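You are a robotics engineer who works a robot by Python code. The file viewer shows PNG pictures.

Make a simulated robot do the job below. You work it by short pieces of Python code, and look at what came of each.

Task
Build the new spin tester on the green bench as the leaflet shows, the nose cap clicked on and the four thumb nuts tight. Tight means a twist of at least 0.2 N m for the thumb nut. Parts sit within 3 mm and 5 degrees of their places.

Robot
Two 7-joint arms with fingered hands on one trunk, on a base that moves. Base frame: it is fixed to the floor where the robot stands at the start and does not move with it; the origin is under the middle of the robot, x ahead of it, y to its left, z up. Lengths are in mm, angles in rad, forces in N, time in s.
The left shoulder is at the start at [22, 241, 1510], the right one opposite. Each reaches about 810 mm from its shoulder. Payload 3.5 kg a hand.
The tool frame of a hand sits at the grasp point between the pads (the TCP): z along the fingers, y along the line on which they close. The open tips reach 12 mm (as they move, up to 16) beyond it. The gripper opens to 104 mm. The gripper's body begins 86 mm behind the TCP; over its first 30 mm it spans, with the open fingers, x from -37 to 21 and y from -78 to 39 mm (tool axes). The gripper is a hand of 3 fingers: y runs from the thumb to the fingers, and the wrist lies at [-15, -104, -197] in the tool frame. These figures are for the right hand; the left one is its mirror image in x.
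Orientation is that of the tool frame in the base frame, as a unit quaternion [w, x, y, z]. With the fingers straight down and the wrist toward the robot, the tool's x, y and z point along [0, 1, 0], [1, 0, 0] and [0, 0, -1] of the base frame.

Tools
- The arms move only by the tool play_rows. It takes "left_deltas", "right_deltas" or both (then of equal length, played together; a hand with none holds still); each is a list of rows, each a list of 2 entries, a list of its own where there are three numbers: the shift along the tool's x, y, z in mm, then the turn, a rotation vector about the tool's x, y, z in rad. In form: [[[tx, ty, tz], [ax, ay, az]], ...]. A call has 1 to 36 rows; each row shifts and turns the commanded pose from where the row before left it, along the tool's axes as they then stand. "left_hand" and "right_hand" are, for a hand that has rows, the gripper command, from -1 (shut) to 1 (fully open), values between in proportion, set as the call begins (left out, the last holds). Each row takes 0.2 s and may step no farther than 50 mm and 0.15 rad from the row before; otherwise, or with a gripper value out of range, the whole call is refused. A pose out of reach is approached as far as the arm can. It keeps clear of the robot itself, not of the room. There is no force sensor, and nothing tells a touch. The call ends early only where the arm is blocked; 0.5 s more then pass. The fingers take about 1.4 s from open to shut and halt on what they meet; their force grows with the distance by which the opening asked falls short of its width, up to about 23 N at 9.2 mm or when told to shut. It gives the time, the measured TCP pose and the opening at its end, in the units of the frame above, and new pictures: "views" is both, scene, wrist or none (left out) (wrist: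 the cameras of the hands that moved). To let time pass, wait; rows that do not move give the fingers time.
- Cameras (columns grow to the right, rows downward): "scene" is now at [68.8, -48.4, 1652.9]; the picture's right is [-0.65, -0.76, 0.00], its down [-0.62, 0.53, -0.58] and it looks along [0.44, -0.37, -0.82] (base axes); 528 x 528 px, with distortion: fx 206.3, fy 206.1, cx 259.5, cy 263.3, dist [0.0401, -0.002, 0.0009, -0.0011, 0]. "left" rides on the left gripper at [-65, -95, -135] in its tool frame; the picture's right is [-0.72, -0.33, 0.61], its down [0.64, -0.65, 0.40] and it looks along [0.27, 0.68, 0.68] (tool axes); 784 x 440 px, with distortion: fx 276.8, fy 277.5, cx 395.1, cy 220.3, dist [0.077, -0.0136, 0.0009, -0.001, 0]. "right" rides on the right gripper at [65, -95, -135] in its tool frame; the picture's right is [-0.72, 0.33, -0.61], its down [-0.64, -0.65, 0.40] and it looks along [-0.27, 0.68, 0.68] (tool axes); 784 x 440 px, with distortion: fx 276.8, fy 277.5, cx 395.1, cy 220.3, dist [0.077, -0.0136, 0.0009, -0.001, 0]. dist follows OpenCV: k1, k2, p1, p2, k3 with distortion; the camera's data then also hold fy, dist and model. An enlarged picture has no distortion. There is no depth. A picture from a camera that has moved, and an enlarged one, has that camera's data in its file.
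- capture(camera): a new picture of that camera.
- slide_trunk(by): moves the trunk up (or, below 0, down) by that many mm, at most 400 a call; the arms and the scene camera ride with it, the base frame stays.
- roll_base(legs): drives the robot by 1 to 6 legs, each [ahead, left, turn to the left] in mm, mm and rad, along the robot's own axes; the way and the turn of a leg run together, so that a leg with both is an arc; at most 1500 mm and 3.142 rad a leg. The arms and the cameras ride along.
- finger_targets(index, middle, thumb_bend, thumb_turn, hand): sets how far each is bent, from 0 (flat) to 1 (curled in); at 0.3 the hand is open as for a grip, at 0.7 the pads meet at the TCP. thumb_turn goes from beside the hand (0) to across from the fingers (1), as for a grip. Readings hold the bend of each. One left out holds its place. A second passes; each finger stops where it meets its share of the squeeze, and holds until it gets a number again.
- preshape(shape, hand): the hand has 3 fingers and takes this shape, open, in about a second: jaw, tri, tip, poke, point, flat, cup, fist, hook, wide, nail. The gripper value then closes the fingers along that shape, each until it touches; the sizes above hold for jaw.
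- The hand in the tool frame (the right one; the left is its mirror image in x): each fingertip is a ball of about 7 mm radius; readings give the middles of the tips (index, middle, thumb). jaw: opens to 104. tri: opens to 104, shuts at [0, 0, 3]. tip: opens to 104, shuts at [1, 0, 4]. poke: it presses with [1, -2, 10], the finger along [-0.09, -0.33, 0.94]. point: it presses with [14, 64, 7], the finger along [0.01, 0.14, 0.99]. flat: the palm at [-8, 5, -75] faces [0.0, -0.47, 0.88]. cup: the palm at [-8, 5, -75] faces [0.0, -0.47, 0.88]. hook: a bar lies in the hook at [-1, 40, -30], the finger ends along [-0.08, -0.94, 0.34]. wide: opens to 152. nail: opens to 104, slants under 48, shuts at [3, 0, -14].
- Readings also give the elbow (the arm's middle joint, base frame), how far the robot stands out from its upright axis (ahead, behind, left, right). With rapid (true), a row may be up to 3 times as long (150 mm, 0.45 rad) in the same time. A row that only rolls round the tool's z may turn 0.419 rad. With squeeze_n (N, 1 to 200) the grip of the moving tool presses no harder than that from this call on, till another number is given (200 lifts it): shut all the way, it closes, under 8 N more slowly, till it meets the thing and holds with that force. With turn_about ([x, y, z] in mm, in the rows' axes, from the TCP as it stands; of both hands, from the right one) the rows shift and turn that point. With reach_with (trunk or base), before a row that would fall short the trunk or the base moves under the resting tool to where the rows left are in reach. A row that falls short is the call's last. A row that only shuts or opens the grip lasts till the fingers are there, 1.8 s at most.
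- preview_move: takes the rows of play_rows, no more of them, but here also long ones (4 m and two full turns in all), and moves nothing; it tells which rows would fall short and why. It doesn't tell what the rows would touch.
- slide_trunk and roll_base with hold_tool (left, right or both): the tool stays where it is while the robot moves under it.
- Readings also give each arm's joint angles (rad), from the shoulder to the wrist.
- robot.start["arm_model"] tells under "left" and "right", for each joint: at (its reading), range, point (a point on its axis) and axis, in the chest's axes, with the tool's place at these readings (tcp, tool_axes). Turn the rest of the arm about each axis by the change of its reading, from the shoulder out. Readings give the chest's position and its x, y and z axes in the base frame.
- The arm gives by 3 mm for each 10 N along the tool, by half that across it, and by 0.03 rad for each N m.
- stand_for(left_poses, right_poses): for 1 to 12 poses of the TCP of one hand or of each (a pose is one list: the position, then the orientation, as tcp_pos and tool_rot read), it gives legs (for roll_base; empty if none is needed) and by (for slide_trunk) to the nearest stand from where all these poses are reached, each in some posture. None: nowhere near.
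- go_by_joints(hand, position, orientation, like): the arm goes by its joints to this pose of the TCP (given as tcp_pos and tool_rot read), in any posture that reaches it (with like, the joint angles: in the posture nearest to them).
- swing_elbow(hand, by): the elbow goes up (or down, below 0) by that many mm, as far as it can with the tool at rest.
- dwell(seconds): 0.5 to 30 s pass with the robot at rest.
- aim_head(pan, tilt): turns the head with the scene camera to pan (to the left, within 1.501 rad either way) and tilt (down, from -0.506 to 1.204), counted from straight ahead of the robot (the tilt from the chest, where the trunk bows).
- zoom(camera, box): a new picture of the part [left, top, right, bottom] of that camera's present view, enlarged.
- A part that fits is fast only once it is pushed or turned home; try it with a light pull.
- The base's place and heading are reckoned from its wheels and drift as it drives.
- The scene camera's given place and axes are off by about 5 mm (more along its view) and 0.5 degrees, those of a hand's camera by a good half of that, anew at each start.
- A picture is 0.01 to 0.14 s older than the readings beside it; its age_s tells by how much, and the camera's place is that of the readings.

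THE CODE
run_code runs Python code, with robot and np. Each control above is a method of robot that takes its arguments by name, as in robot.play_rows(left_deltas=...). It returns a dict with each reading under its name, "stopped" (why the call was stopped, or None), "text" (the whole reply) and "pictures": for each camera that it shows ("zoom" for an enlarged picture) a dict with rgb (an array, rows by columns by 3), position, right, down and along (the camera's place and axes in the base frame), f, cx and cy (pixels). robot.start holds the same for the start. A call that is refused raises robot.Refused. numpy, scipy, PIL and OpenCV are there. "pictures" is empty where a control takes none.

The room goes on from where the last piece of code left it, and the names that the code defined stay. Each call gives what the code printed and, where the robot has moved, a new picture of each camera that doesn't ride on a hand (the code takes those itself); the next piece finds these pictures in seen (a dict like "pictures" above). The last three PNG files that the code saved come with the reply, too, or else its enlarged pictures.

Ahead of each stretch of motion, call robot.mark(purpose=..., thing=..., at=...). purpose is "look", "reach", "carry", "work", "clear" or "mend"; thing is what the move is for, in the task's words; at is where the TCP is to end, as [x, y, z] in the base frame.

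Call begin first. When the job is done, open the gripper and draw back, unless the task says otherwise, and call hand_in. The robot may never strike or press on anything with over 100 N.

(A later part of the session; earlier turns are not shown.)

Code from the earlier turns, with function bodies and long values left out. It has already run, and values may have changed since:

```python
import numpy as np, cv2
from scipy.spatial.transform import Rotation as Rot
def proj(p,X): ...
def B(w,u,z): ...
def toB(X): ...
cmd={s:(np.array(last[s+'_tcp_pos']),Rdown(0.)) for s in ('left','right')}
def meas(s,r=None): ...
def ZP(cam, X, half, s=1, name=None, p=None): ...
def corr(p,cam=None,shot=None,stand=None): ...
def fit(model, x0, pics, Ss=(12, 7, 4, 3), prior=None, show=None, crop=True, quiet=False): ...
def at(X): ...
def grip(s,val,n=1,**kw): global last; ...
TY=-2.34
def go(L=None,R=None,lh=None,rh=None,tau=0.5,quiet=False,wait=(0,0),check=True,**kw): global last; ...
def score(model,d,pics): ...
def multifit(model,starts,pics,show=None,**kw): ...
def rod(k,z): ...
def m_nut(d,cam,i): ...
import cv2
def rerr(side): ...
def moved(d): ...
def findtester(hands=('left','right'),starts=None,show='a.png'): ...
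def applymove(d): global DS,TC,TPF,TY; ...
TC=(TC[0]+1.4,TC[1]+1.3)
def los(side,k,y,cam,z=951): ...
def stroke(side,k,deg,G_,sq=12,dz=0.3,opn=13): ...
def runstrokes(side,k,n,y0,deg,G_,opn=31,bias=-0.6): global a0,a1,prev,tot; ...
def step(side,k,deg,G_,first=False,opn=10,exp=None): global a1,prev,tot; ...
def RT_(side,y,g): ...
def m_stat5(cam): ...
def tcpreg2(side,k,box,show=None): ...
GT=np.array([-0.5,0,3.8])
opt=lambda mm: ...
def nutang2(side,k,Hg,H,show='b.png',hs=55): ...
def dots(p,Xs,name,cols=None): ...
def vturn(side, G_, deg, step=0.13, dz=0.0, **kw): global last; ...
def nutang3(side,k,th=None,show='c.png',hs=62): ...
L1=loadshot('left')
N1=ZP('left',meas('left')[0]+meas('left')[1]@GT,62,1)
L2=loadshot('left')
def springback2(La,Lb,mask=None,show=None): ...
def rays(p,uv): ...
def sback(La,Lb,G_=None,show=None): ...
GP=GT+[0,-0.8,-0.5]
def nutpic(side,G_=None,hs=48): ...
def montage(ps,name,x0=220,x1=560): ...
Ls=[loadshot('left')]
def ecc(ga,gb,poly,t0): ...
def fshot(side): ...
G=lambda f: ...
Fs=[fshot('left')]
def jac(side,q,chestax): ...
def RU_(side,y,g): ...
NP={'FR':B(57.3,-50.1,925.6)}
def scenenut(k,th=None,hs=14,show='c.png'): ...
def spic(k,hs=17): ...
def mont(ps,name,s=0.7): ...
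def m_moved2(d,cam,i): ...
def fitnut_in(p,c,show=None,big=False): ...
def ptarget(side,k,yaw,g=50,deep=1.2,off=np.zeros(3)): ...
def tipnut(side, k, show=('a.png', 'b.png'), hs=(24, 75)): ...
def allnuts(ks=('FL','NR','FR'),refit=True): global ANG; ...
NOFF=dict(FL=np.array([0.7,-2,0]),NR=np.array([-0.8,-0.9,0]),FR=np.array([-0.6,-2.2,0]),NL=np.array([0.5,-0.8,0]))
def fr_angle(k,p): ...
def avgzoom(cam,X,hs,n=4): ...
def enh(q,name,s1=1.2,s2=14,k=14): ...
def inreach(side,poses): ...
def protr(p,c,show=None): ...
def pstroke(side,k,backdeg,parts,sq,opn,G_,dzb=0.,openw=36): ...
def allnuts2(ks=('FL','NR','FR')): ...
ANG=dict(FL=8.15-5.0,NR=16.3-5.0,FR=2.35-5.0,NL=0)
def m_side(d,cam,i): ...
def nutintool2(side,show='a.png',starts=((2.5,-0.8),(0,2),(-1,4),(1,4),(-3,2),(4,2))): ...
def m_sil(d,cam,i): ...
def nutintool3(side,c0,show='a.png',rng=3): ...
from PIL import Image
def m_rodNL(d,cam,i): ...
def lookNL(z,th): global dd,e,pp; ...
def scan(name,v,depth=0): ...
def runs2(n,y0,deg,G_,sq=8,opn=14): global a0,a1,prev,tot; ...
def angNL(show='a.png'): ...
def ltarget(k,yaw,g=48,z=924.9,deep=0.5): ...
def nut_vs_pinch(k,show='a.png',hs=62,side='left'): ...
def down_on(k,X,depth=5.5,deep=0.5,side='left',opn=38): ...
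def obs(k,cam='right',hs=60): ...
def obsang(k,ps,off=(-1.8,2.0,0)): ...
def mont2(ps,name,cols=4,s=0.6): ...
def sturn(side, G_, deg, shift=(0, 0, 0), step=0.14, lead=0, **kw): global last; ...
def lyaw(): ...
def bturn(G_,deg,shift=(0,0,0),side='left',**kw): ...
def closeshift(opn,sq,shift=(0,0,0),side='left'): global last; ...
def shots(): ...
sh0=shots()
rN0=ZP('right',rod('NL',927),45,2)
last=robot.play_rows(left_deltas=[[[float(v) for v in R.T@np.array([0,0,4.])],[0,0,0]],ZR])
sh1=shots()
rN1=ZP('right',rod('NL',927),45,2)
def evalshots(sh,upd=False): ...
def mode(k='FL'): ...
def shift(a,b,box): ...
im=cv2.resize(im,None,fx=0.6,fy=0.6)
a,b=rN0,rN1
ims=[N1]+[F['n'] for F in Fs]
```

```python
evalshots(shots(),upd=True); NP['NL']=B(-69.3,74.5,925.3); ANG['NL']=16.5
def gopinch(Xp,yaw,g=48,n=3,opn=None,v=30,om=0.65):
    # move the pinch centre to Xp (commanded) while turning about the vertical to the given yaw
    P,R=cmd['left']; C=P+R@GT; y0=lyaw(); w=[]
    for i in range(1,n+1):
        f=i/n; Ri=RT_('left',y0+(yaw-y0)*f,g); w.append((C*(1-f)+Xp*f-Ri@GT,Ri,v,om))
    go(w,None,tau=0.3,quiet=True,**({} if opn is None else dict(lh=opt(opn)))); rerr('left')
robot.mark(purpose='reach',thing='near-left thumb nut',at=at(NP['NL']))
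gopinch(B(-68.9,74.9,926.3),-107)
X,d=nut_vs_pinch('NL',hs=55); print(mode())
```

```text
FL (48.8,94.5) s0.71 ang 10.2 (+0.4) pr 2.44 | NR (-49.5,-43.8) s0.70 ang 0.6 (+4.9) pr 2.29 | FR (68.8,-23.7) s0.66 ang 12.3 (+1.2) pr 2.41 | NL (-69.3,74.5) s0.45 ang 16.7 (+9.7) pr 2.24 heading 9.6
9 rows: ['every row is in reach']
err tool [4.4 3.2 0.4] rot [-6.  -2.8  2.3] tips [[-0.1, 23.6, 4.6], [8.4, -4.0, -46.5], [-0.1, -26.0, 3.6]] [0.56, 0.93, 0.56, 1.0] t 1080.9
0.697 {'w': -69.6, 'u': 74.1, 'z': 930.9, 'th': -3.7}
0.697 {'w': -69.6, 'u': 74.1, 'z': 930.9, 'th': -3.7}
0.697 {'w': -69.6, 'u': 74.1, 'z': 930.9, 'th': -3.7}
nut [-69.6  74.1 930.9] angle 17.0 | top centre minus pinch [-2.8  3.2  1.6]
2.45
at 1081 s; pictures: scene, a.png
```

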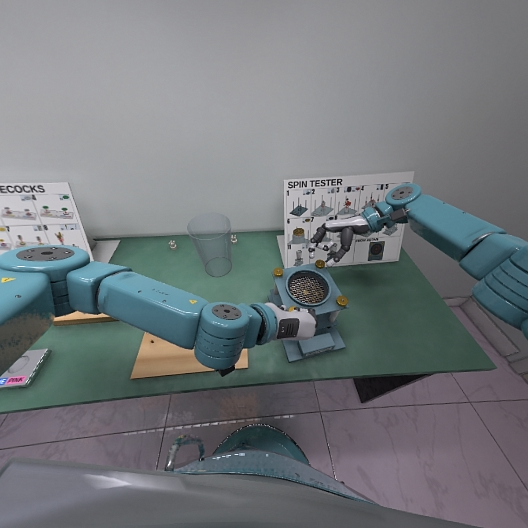

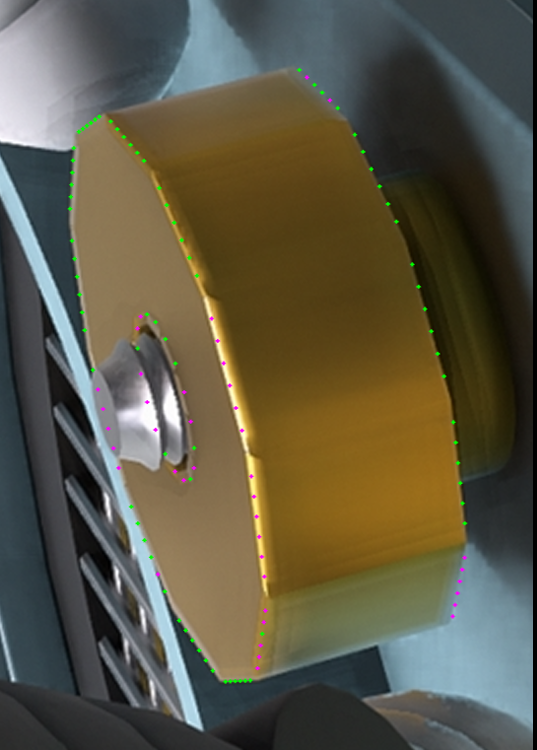

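```python
Pm_,Rm_=meas('left'); Rc=cmd['left'][1]; cmd['left']=(Pm_-Rc@np.array([0.5,0,-0.5]),Rc)
P,R=cmd['left']; dC=B(-2.6,3.1,-2.5)-B(0,0,0)
go([(P+dC,R,15)],None,tau=0.2,quiet=True); rerr('left')
X,d=nut_vs_pinch('NL',hs=55)
robot.mark(purpose='work',thing='near-left thumb nut: tighten',at=at(cmd['left'][0]))
ps=[obs('NL')]
grip('left',opt(12),2,squeeze_n=7.5); rerr('left'); ps.append(obs('NL')); print('mode',mode())
o=obsang('NL',ps); mont2(ps,'a.png',cols=2,s=1)
```

```text
3 rows: ['every row is in reach']
err tool [-1.8 -0.5 -0.6] rot [-8.9 -2.8 -1.6] tips [[-0.1, 23.6, 4.6], [8.4, -4.0, -46.5], [-0.1, -26.0, 3.6]] [0.56, 0.93, 0.56, 1.0] t 1081.6
0.701 {'w': -70.5, 'u': 75.2, 'z': 931.6, 'th': 26.3}
0.701 {'w': -70.5, 'u': 75.2, 'z': 931.6, 'th': 26.3}
0.701 {'w': -70.5, 'u': 75.2, 'z': 931.6, 'th': -3.7}
nut [-70.5  75.2 931.6] angle 17.0 | top centre minus pinch [0.2 0.2 6.4]
left width 20.8 tips [[-2.1, 15.2, 2.9], [8.1, -2.0, -53.3], [-0.7, -17.0, 2.6]] bend [0.64, 0.97, 0.62, 1.0] t 1083.0 None
err tool [-2.   0.5 -0.8] rot [-11.7   0.8  -2.8] tips [[-2.1, 15.2, 2.9], [8.1, -2.0, -53.3], [-0.7, -17.0, 2.6]] [0.64, 0.97, 0.62, 1.0] t 1083.0
mode 2.75
[(0.76, -70.8, 75.3, 16.3), (0.67, -70.9, 75.3, 15.7)]
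at 1083 s; pictures: scene, a.png
```

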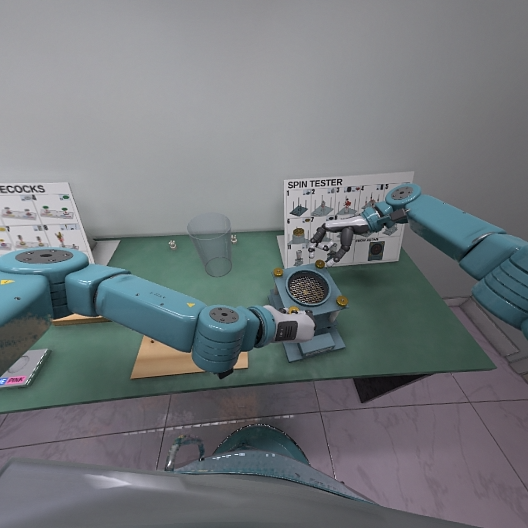

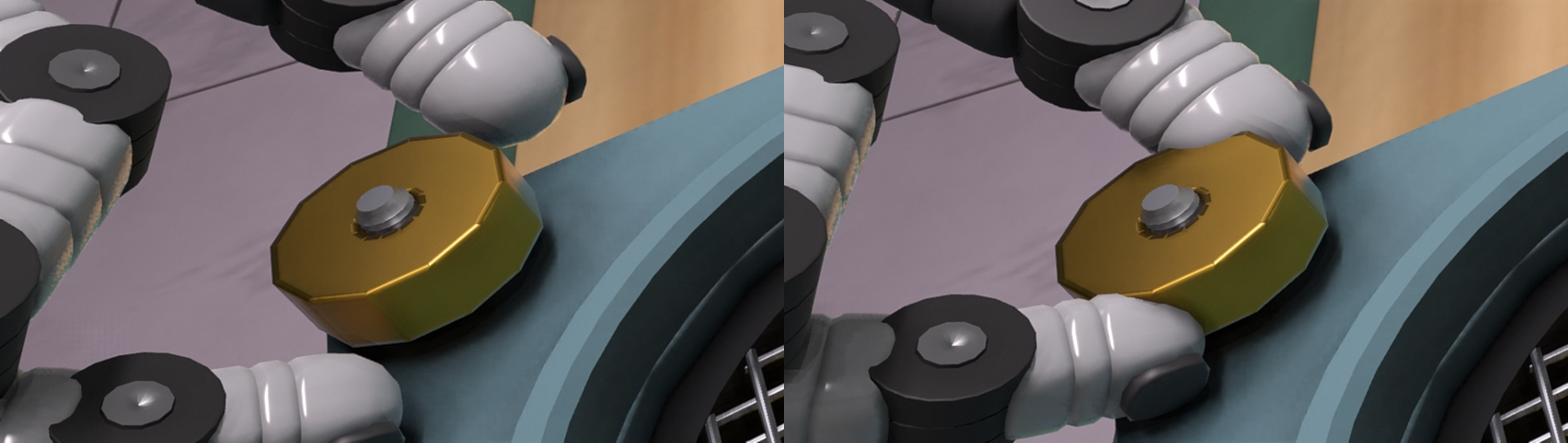

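```python
P,R=cmd['left']
go([(P+[0,0,3.2],R,12)],None,tau=0.2,quiet=True); rerr('left')
print('mode',mode(),last['left_width'])
X,d=nut_vs_pinch('NL',hs=70)
q=ZP('left',rod('NL',924),60,2,name='b.png'); q=ZP('right',rod('NL',924),60,2,name='c.png')
```

```text
3 rows: ['every row is in reach']
err tool [-4.   0.2  1. ] rot [-4.3  0.5 -4.2] tips [[-2.1, 15.2, 2.9], [7.6, -0.6, -55.5], [-0.7, -17.0, 2.6]] [0.63, 0.99, 0.62, 1.0] t 1083.8
mode 2.76 19.7
0.589 {'w': -69.5, 'u': 75.2, 'z': 932.1, 'th': 27.1}
0.583 {'w': -69.5, 'u': 75.2, 'z': 932.1, 'th': -3.0}
0.577 {'w': -69.3, 'u': 75.1, 'z': 932.0, 'th': -4.7}
nut [-69.5  75.2 932.1] angle 17.8 | top centre minus pinch [1.7 0.8 6.5]
at 1084 s; pictures: scene, a.png, b.png, c.png
```

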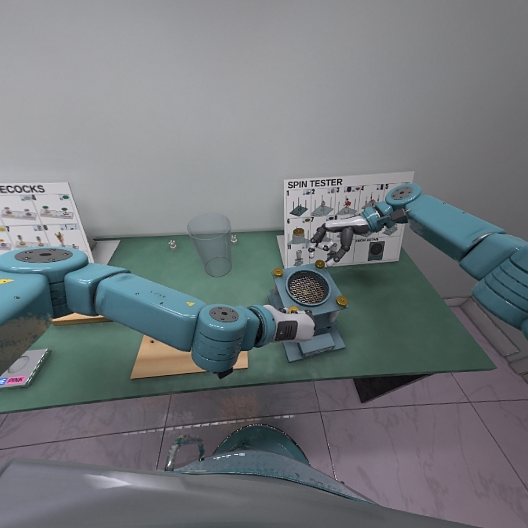

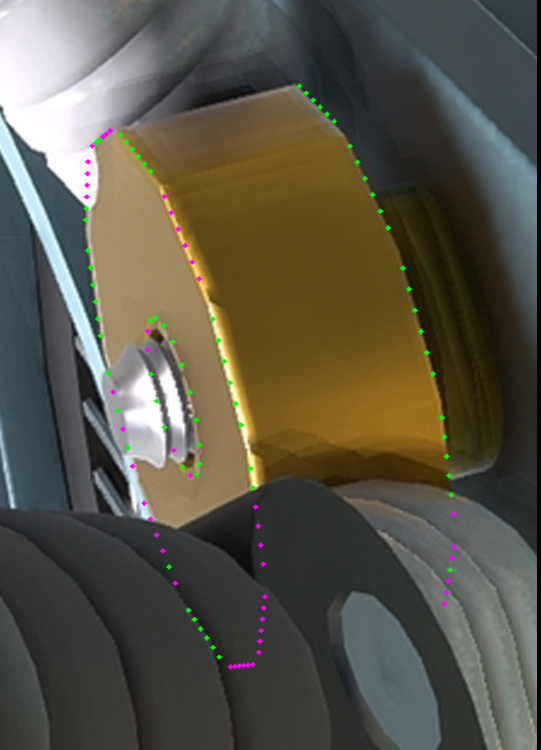

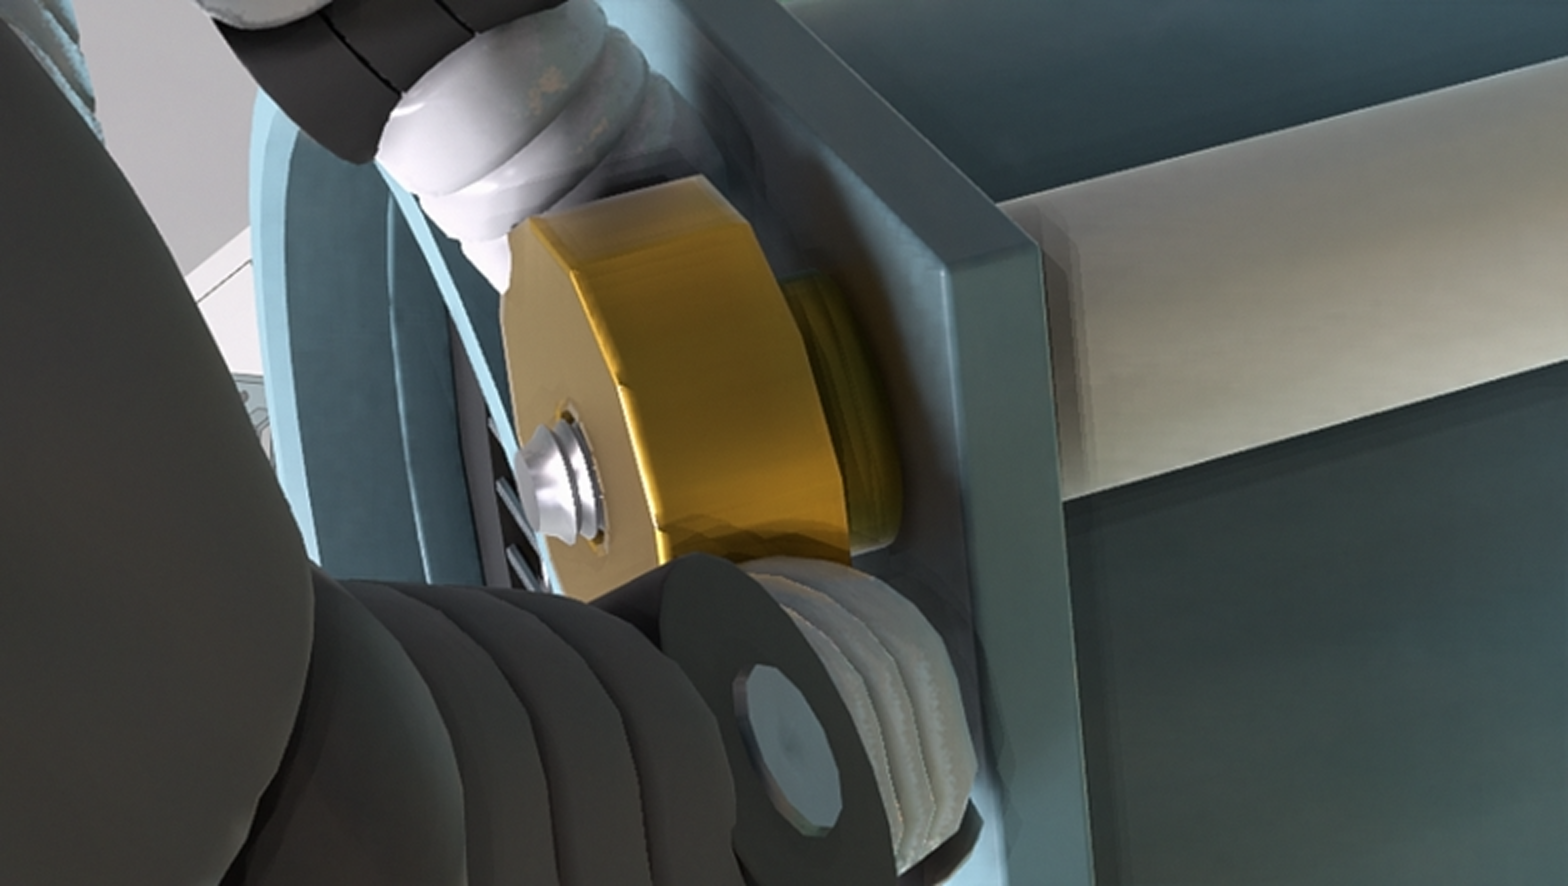

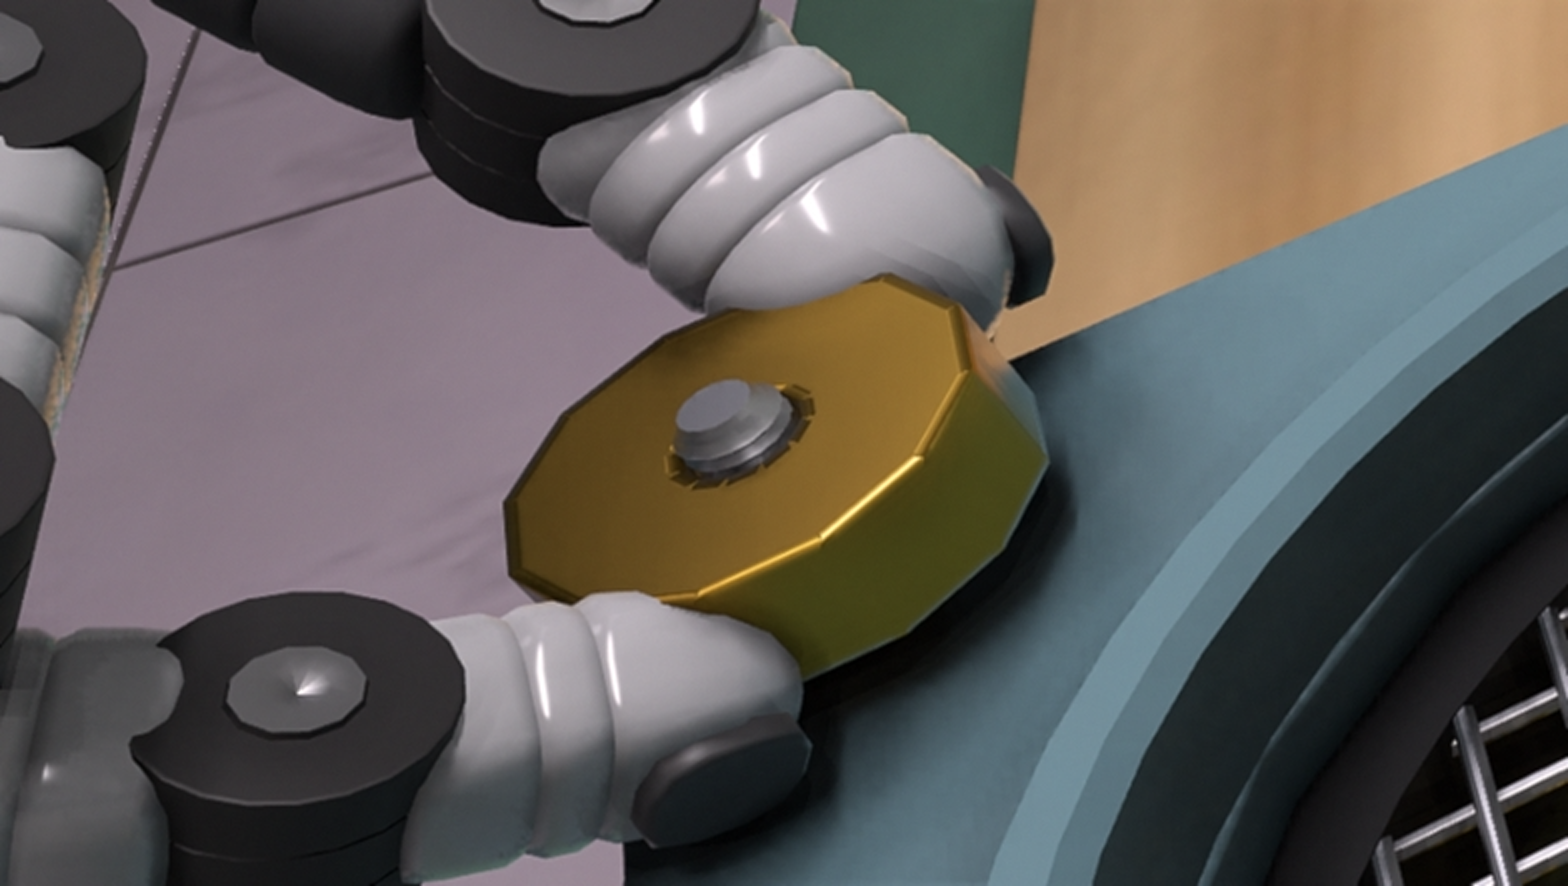

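```python
ps=[obs('NL')]
bturn(GP,17,(0.6,-0.8,-0.9),step=0.13); ps.append(obs('NL')); print('mode',mode())
o=obsang('NL',ps); mont2(ps,'a.png',cols=2,s=1)
```

```text
20.3 err tool [-3.   0.1 -0.3] rot [-5.3 -4.  -0.4] tips [[-0.1, 13.6, 3.3], [8.3, -1.6, -58.0], [-0.5, -14.4, 1.8]] [0.66, 1.0, 0.62, 1.0] t 1085.0
mode 2.69
[(0.66, -70.7, 75.2, 15.8), (0.62, -70.8, 75.4, 16.2)]
at 1085 s; pictures: scene, a.png
```

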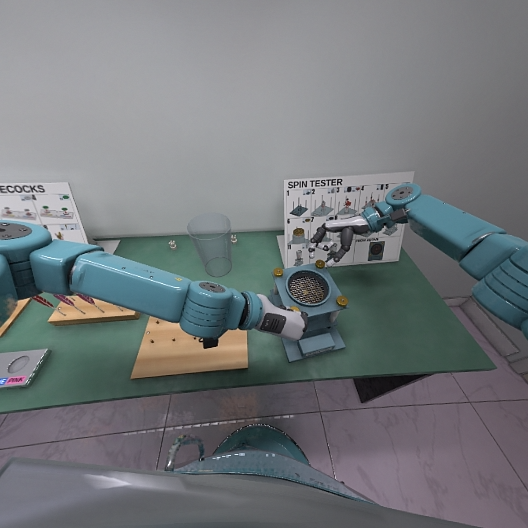

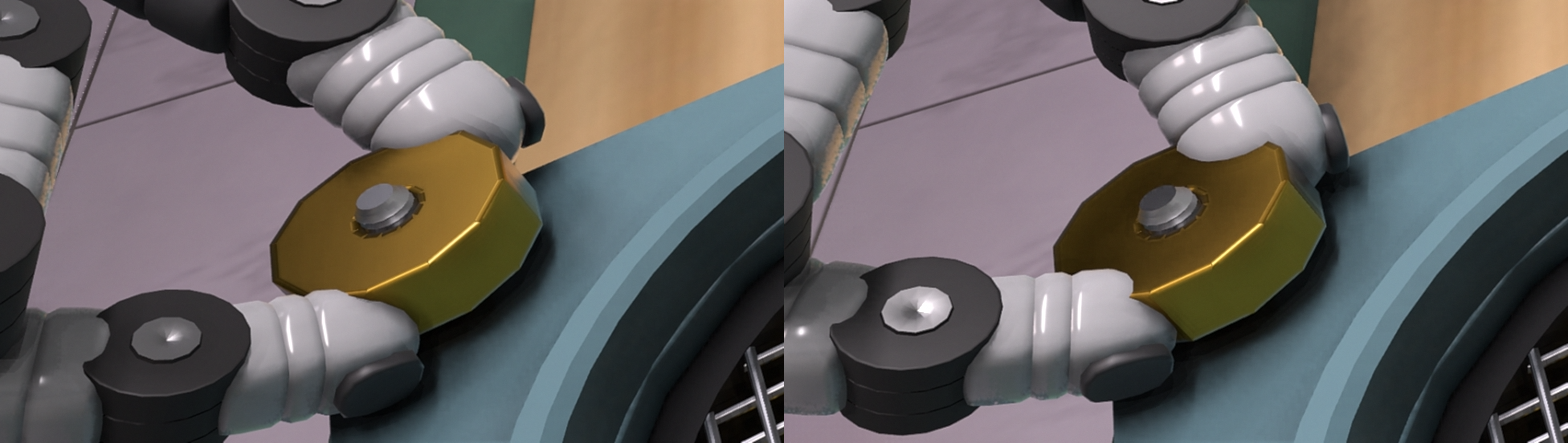

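```python
ps=[obs('NL')]
grip('left',-1,1,squeeze_n=200); rerr('left'); ps.append(obs('NL'))
for i in range(2):
    bturn(GP,18,(0.2,-1.0,-0.5),step=0.13); ps.append(obs('NL'))
grip('left',opt(35),1); ps.append(obs('NL'))
o=obsang('NL',ps); mont2(ps,'a.png',cols=3,s=0.75)
X,d=nut_vs_pinch('NL',hs=55,show='b.png'); print(mode())
```

```text
left width 16.3 tips [[-3.7, 5.0, 0.6], [7.8, -2.4, -58.6], [0.7, -10.8, 2.0]] bend [0.72, 1.0, 0.64, 1.0] t 1085.8 None
err tool [-7.   1.3 -6.7] rot [-3.7  6.2 -4.5] tips [[-3.7, 5.0, 0.6], [7.8, -2.4, -58.6], [0.7, -10.8, 2.0]] [0.72, 1.0, 0.64, 1.0] t 1085.8
13.5 err tool [-7.3  1.2 -5.8] rot [ 3.9 -2.3 29.2] tips [[-2.8, 6.2, 1.5], [7.8, -2.4, -58.6], [-1.8, -11.3, 1.4]] [0.71, 1.0, 0.65, 1.0] t 1087.3
13.6 err tool [-7.9  0.8 -6.9] rot [ 2.4 -2.3 29.1] tips [[-2.6, 6.4, 0.8], [8.1, -2.8, -57.3], [-1.5, -9.4, 1.2]] [0.71, 1.0, 0.65, 1.0] t 1088.5
left width 36.2 tips [[0.1, 25.6, 4.3], [7.8, -2.6, -47.1], [-0.1, -25.1, 3.1]] bend [0.55, 0.93, 0.56, 1.0] t 1090.7 None
[(0.63, -70.8, 75.4, 17.1), (0.73, -70.4, 74.9, 4.3), (0.7, -70.3, 75.1, 26.5), (0.68, -71.8, 76.9, 10.0), (0.79, -74.4, 69.8, 13.3)]
0.279 {'w': -72.0, 'u': 72.3, 'z': 929.4, 'th': 5.5}
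0.254 {'w': -67.1, 'u': 73.2, 'z': 930.1, 'th': 25.1}
0.236 {'w': -71.4, 'u': 73.2, 'z': 929.6, 'th': -2.5}
nut [-72.   72.3 929.4] angle 26.2 | top centre minus pinch [-0.9 -1.8  4.4]
2.79
at 1092 s; pictures: scene, a.png, b.png
```

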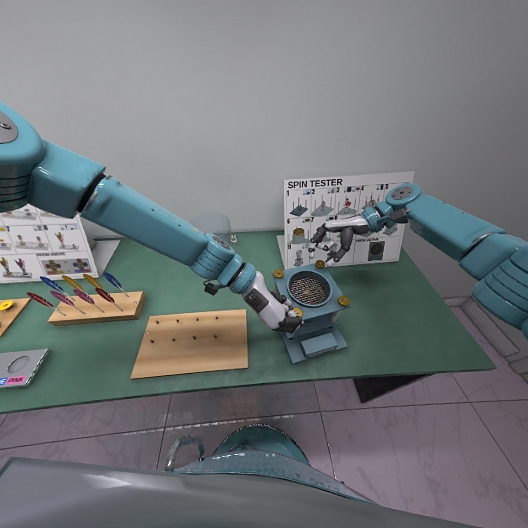

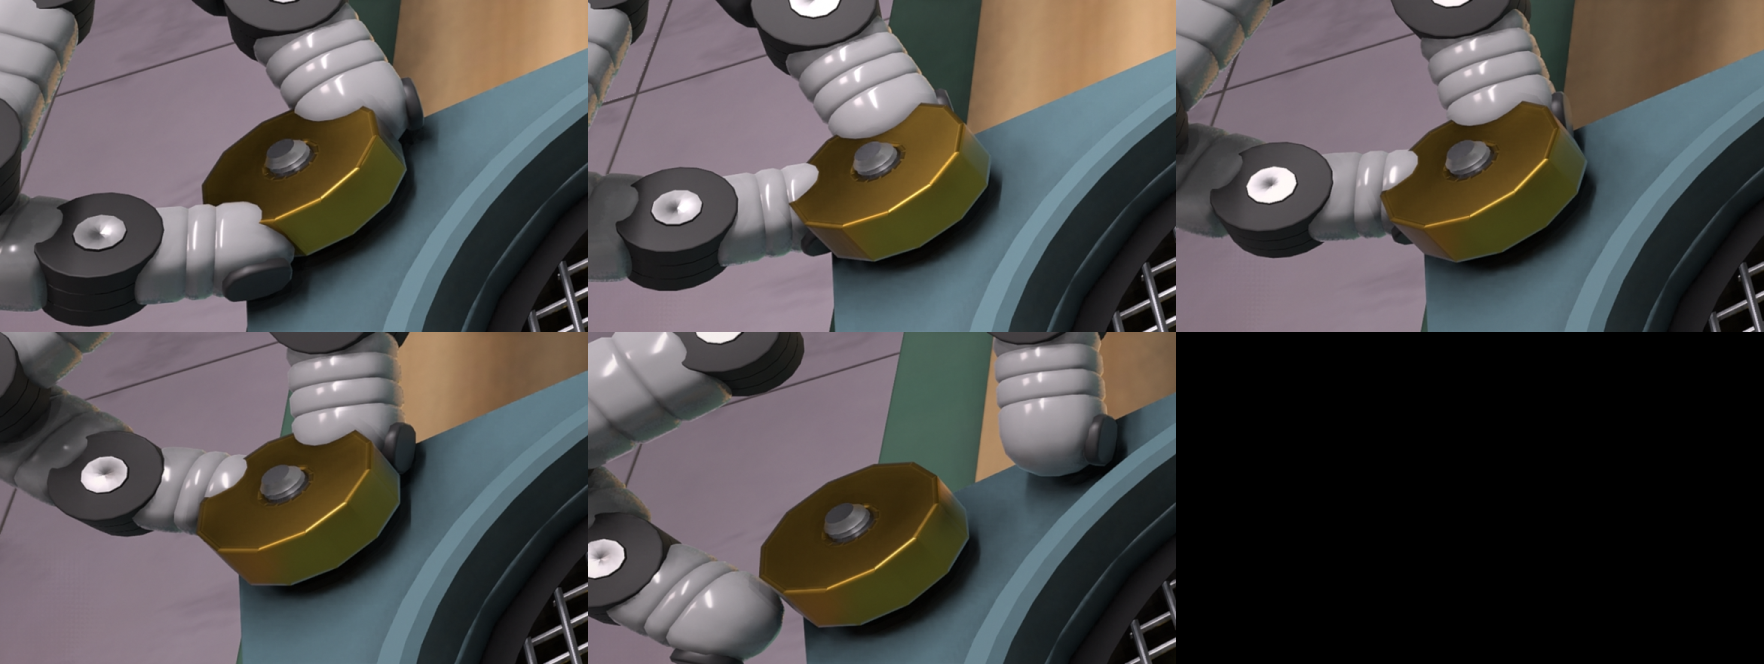

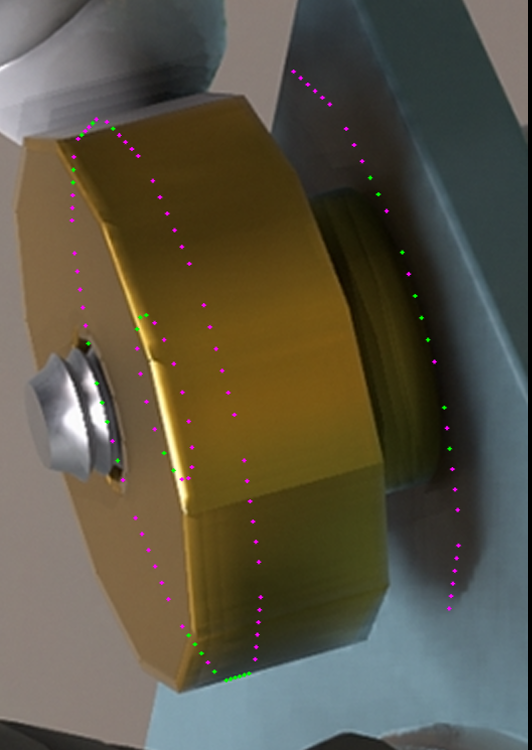

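```python
robot.mark(purpose='clear',thing='near-left thumb nut',at=at(cmd['left'][0]+[0,0,18]))
P,R=cmd['left']
go([(P+[0,0,18],R,50)],None,lh=opt(44),tau=0.2,quiet=True); rerr('left')
dm,ps_=findtester(hands=(),starts=[dict(dw=a,du=b,dth=c) for a in (-2,2) for b in (-10,-6,-2) for c in (0,3)])
print(dm)
Rz,c0,t=moved(dm)
```

```text
3 rows: ['every row is in reach']
err tool [-2.5  0.9 -0.7] rot [-0.4  4.2 -4.8] tips [[0.1, 29.3, 3.9], [8.9, -2.6, -47.5], [0.5, -30.1, 2.6]] [0.53, 0.93, 0.52, 1.0] t 1093.9
0.779 {'dw': -1.4, 'du': -4.3, 'dth': 2.2}
0.779 {'dw': -1.4, 'du': -4.3, 'dth': 2.2}
0.779 {'dw': -1.4, 'du': -4.3, 'dth': 2.2}
{'dw': np.float64(-1.4440269298848316), 'du': np.float64(-4.299880609544542), 'dth': np.float64(2.2461951562940135)}
at 1094 s; pictures: scene, a.png
```

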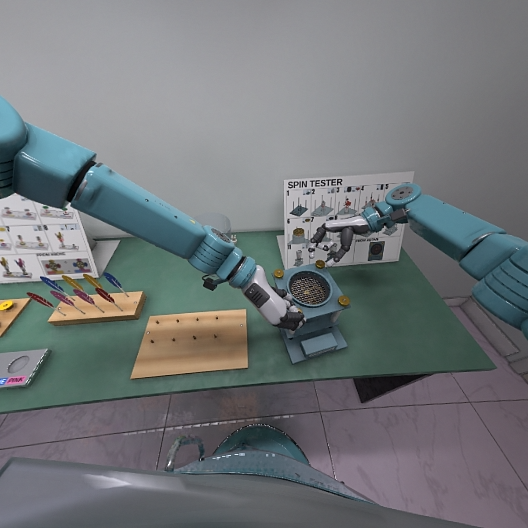

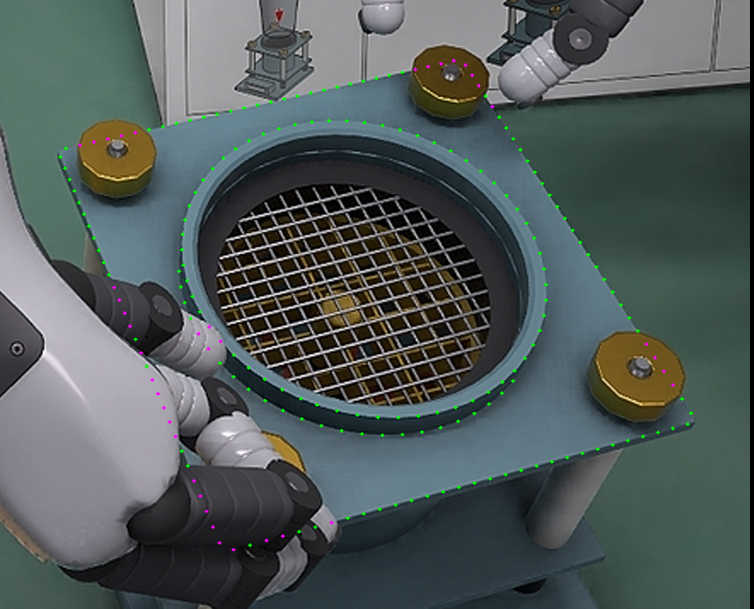

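```python
applymove(dict(dw=dm['dw']-0.3,du=dm['du']+0.25,dth=dm['dth'])); print(TC,TY)
for k in NP: NP[k]=rod(k,925.3)+(B(*NOFF[k])-B(0,0,0))
evalshots(shots(),upd=True)
p=corr(ZP('right',rod('NL',927),45,2)); s_,w_,u_,th=fitnut_in(p,toB(NP['NL'])+[-1.5,1,0],big=True); print(s_,w_,u_,(th-TY)%30,protr(p,np.array([w_,u_,0])))
print(ANG)
```

```text
(np.float64(-1.8567564702559565), np.float64(24.195203830591417)) 11.55272122346274
FL (43.8,93.8) s0.70 ang 11.0 (+0.9) pr 2.44 | NR (-49.3,-48.1) s0.67 ang 0.9 (+0.4) pr 2.30 | FR (68.1,-23.6) s0.66 ang 13.5 (+1.3) pr 2.36 | NL (-73.9,70.0) s0.28 ang 9.5 (-7.0) pr 4.53 heading 11.8
0.59 -74.9 70.4 11.24727877653726 (2.27, 0.82, 12.94, 22.6)
{'FL': np.float64(11.012223371199086), 'NR': np.float64(0.9122233711990848), 'FR': np.float64(13.512223371199086), 'NL': 16.5}
at 1094 s; pictures: 3743_zoom.png, 3745_zoom.png, 3747_zoom.png
```

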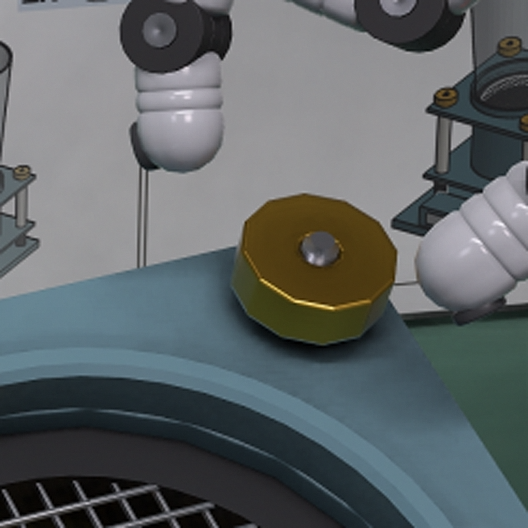

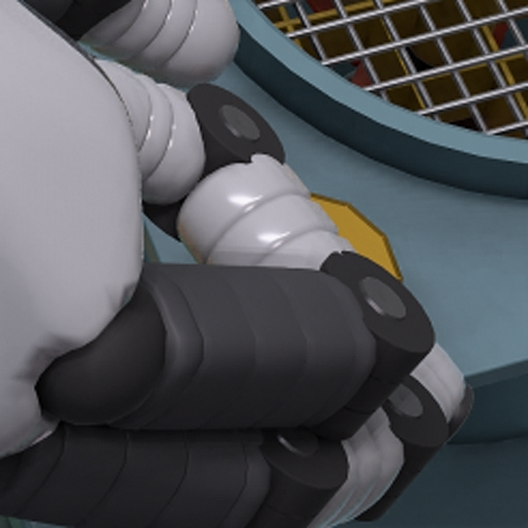

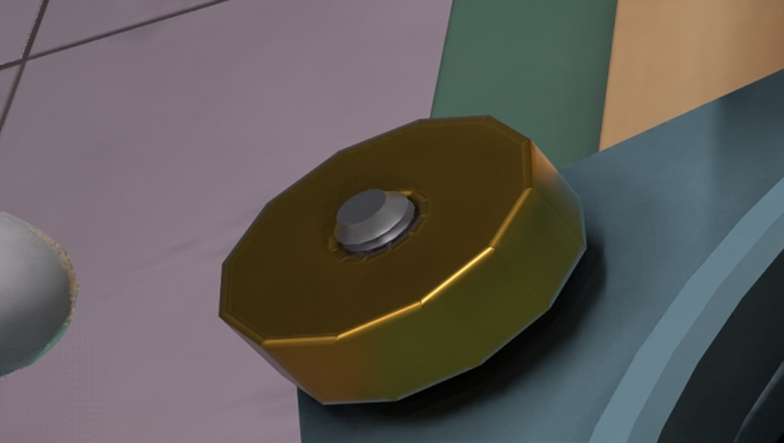

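```python
def pose_of(r,side='left'):
    q=r[side+'_tool_rot']; return np.array(r[side+'_tcp_pos']),Rot.from_quat([q[1],q[2],q[3],q[0]]).as_matrix()
def nut_rel(p,Pm_,Rm_,show=None):
    c=toB(Pm_+Rm_@GT); p=corr(p)
    d=multifit(lambda d,cam,i:m_nut(dict(d,tw=0,tu=0),cam,i),[dict(w=c[0]+a_,u=c[1]+b_,z=c[2]+z_,th=t) for t in (0,10,20) for z_ in (3,6) for a_,b_ in ((0,0),(3,0),(-3,0),(0,3),(0,-3))],[p],Ss=(30,20,12,7,4,3),show=show)
    X=B(d['w'],d['u'],d['z']); G=Pm_+Rm_@GT; h=Rm_[:,2]*[1,1,0]; h/=np.linalg.norm(h)
    print('pinch deep by %.1f, nut toward index %.1f, pinch below top %.1f'%((G-X)@h,(X-G)@Rm_[:,1],(X-G)[2]))
nut_rel(N1,*pose_of(N1['read']),show='a.png')
for L in (L1,L2,Ls[0],Ls[2],Ls[4]):
    nut_rel(L['p'],*L['pose'])
print([protr(p,np.array([oo[1],oo[2],0])) for p,oo in zip(ps,o)])
```

```text
0.512 {'w': 58.5, 'u': 70.2, 'z': 932.3, 'th': -19.3}
0.51 {'w': 58.4, 'u': 70.2, 'z': 932.3, 'th': -19.4}
0.473 {'w': 57.4, 'u': 69.8, 'z': 932.6, 'th': 12.5}
pinch deep by -1.8, nut toward index -0.5, pinch below top 5.4
0.738 {'w': 106.8, 'u': 112.3, 'z': 909.3, 'th': -3.4}
0.641 {'w': 95.1, 'u': 75.9, 'z': 917.9, 'th': 16.0}
0.628 {'w': 98.4, 'u': 78.6, 'z': 921.1, 'th': 17.4}
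pinch deep by -62.5, nut toward index 20.2, pinch below top -17.5
0.734 {'w': 109.5, 'u': 84.4, 'z': 909.4, 'th': 27.5}
0.729 {'w': 110.0, 'u': 84.5, 'z': 909.3, 'th': 1.8}
0.707 {'w': 78.2, 'u': 71.9, 'z': 925.2, 'th': 1.1}
pinch deep by -47.6, nut toward index 23.9, pinch below top -17.6
0.679 {'w': 86.3, 'u': 84.2, 'z': 920.6, 'th': 25.9}
0.675 {'w': 86.3, 'u': 84.0, 'z': 920.6, 'th': -0.2}
0.673 {'w': 86.4, 'u': 84.1, 'z': 920.5, 'th': -0.1}
pinch deep by -19.3, nut toward index 22.9, pinch below top -5.9
0.779 {'w': 122.0, 'u': 110.1, 'z': 903.6, 'th': 5.7}
0.757 {'w': 116.3, 'u': 107.3, 'z': 905.5, 'th': 3.9}
0.711 {'w': 61.9, 'u': 79.7, 'z': 921.8, 'th': 10.7}
pinch deep by -71.9, nut toward index 27.6, pinch below top -25.7
0.781 {'w': 156.6, 'u': 81.2, 'z': 897.6, 'th': 22.6}
0.761 {'w': 159.2, 'u': 81.2, 'z': 896.7, 'th': 18.3}
0.733 {'w': 133.3, 'u': 80.2, 'z': 903.0, 'th': 10.8}
pinch deep by -92.0, nut toward index 38.2, pinch below top -30.0
[(2.45, 0.95, 12.93, 26.6), (2.5, 0.89, 12.9, 13.6), (2.49, 0.9, 12.9, 5.9), (2.54, 0.84, 12.99, 19.4), (2.6, 0.96, 12.9, 22.5)]
at 1094 s; pictures: a.png
```

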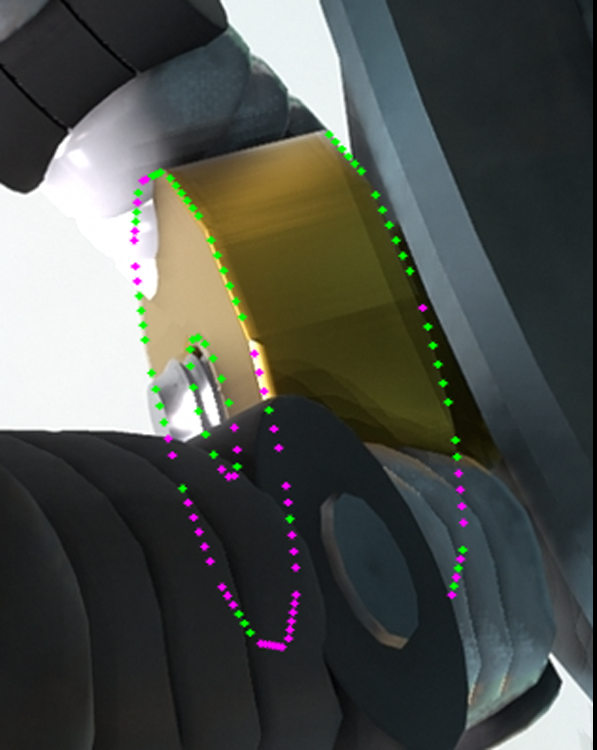

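```python
NP['NL']=B(-73.3,69.6,925.3); ANG['NL']=11.2
def rel(k,hs=55,show='a.png',quiet=False):
    Pm_,Rm_=meas('left'); p=corr(ZP('left',np.r_[NP[k][:2],927],hs,2)); c=toB(NP[k])
    res=[]
    m=lambda d,cam,i:m_nut(dict(d,tw=0,tu=0),cam,i)
    for t in (0,10,20):
        for a_,b_,z_ in ((0,0,0),(3,0,0),(-3,0,0),(0,3,0),(0,-3,0),(0,0,3),(0,0,-3)):
            d=fit(m,dict(w=c[0]+a_,u=c[1]+b_,z=930.5+z_,th=t),[p],Ss=(40,28,18,10,6,4,3),quiet=True); res.append((score(m,d,[p]),d))
    s_,d=max(res,key=lambda x:x[0] if abs(x[1]['z']-930.5)<5 else 0)
    if show: fit(m,d,[p],Ss=(3,),quiet=True,show=show)
    X=B(d['w'],d['u'],d['z']); G=Pm_+Rm_@GT; h=Rm_[:,2]*[1,1,0]; h/=np.linalg.norm(h)
    out=dict(s=s_,deep=(G-X)@h,y=(X-G)@Rm_[:,1],depth=(X-G)[2],ang=(d['th']-TY)%30,X=X,h=h)
    if not quiet: print('score %.2f nut at %s | deep %.1f, nut toward index %.1f, depth %.1f | angle %.1f'%(s_,np.round([d['w'],d['u'],d['z']],1),out['deep'],out['y'],out['depth'],out['ang']))
    return out
robot.mark(purpose='reach',thing='near-left thumb nut',at=at(NP['NL']))
P,R=cmd['left']; C=P+R@GT; yA=-105
Xp=NP['NL']+(B(1.2,0.1,0)-B(0,0,0)); Xp[2]=926.0
w=[]
for f,dz in ((0.33,16),(0.66,14),(1,10)):
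    Ri=RT_('left',lyaw()+(yA-lyaw())*f,48); Xi=C*(1-f)+Xp*f; Xi[2]=Xp[2]+dz; w.append((Xi-Ri@GT,Ri,40,0.65))
w.append((Xp-Ri@GT,Ri,25,0.65))
go(w,None,tau=0.3,quiet=True,lh=opt(37)); rerr('left')
o=rel('NL'); print(mode())
```

```text
11 rows: ['every row is in reach']
err tool [-1.   0.5 -0.1] rot [-7.3  3.6 -0.1] tips [[0.2, 25.1, 4.5], [8.2, -4.2, -47.7], [0.1, -26.9, 3.8]] [0.55, 0.93, 0.55, 1.0] t 1096.5
score 0.71 nut at [-73.5  69.  930.3] | deep 0.4, nut toward index 0.6, depth 5.0 | angle 11.0
2.79
at 1097 s; pictures: scene, a.png
```

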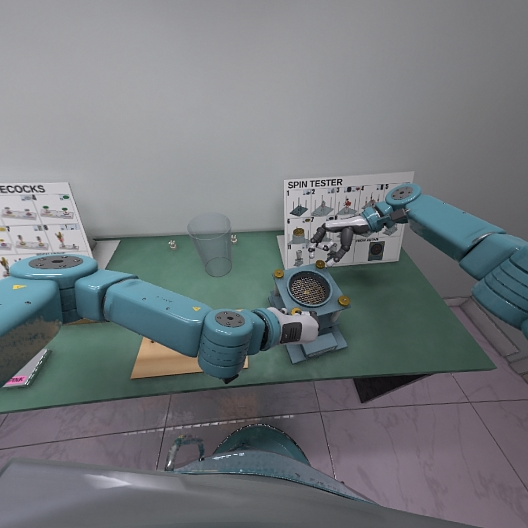

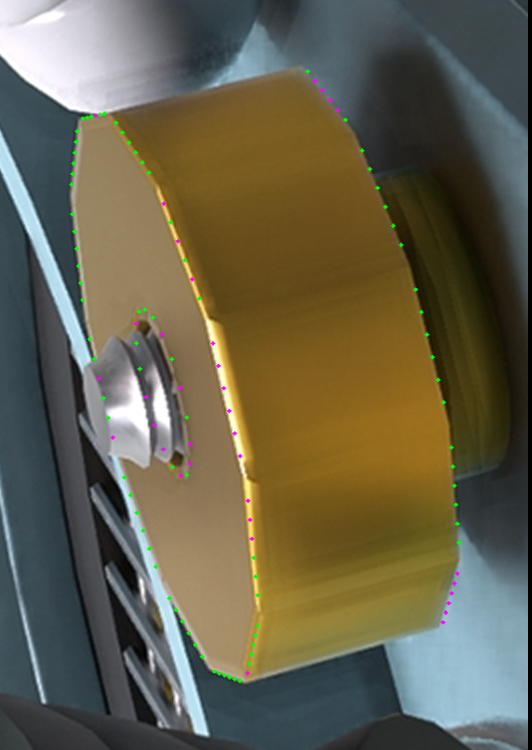

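```python
Pm_,Rm_=meas('left'); tips=np.array(last['left_fingertips'])
Xi=Pm_+Rm_@tips[0]; Xt=Pm_+Rm_@tips[2]; print(toB(Xi),toB(Xt))
q=ZP('left',Xi+[0,0,-4],35,2,name='a.png'); q=ZP('left',Xt+[0,0,-4],50,2,name='b.png'); q=ZP('right',(Xi+Xt)/2,75,2,name='c.png')
```

```text
[-78.5  44.9 925.5] [-65.6  95.3 925.5]
at 1097 s; pictures: a.png, b.png, c.png
```

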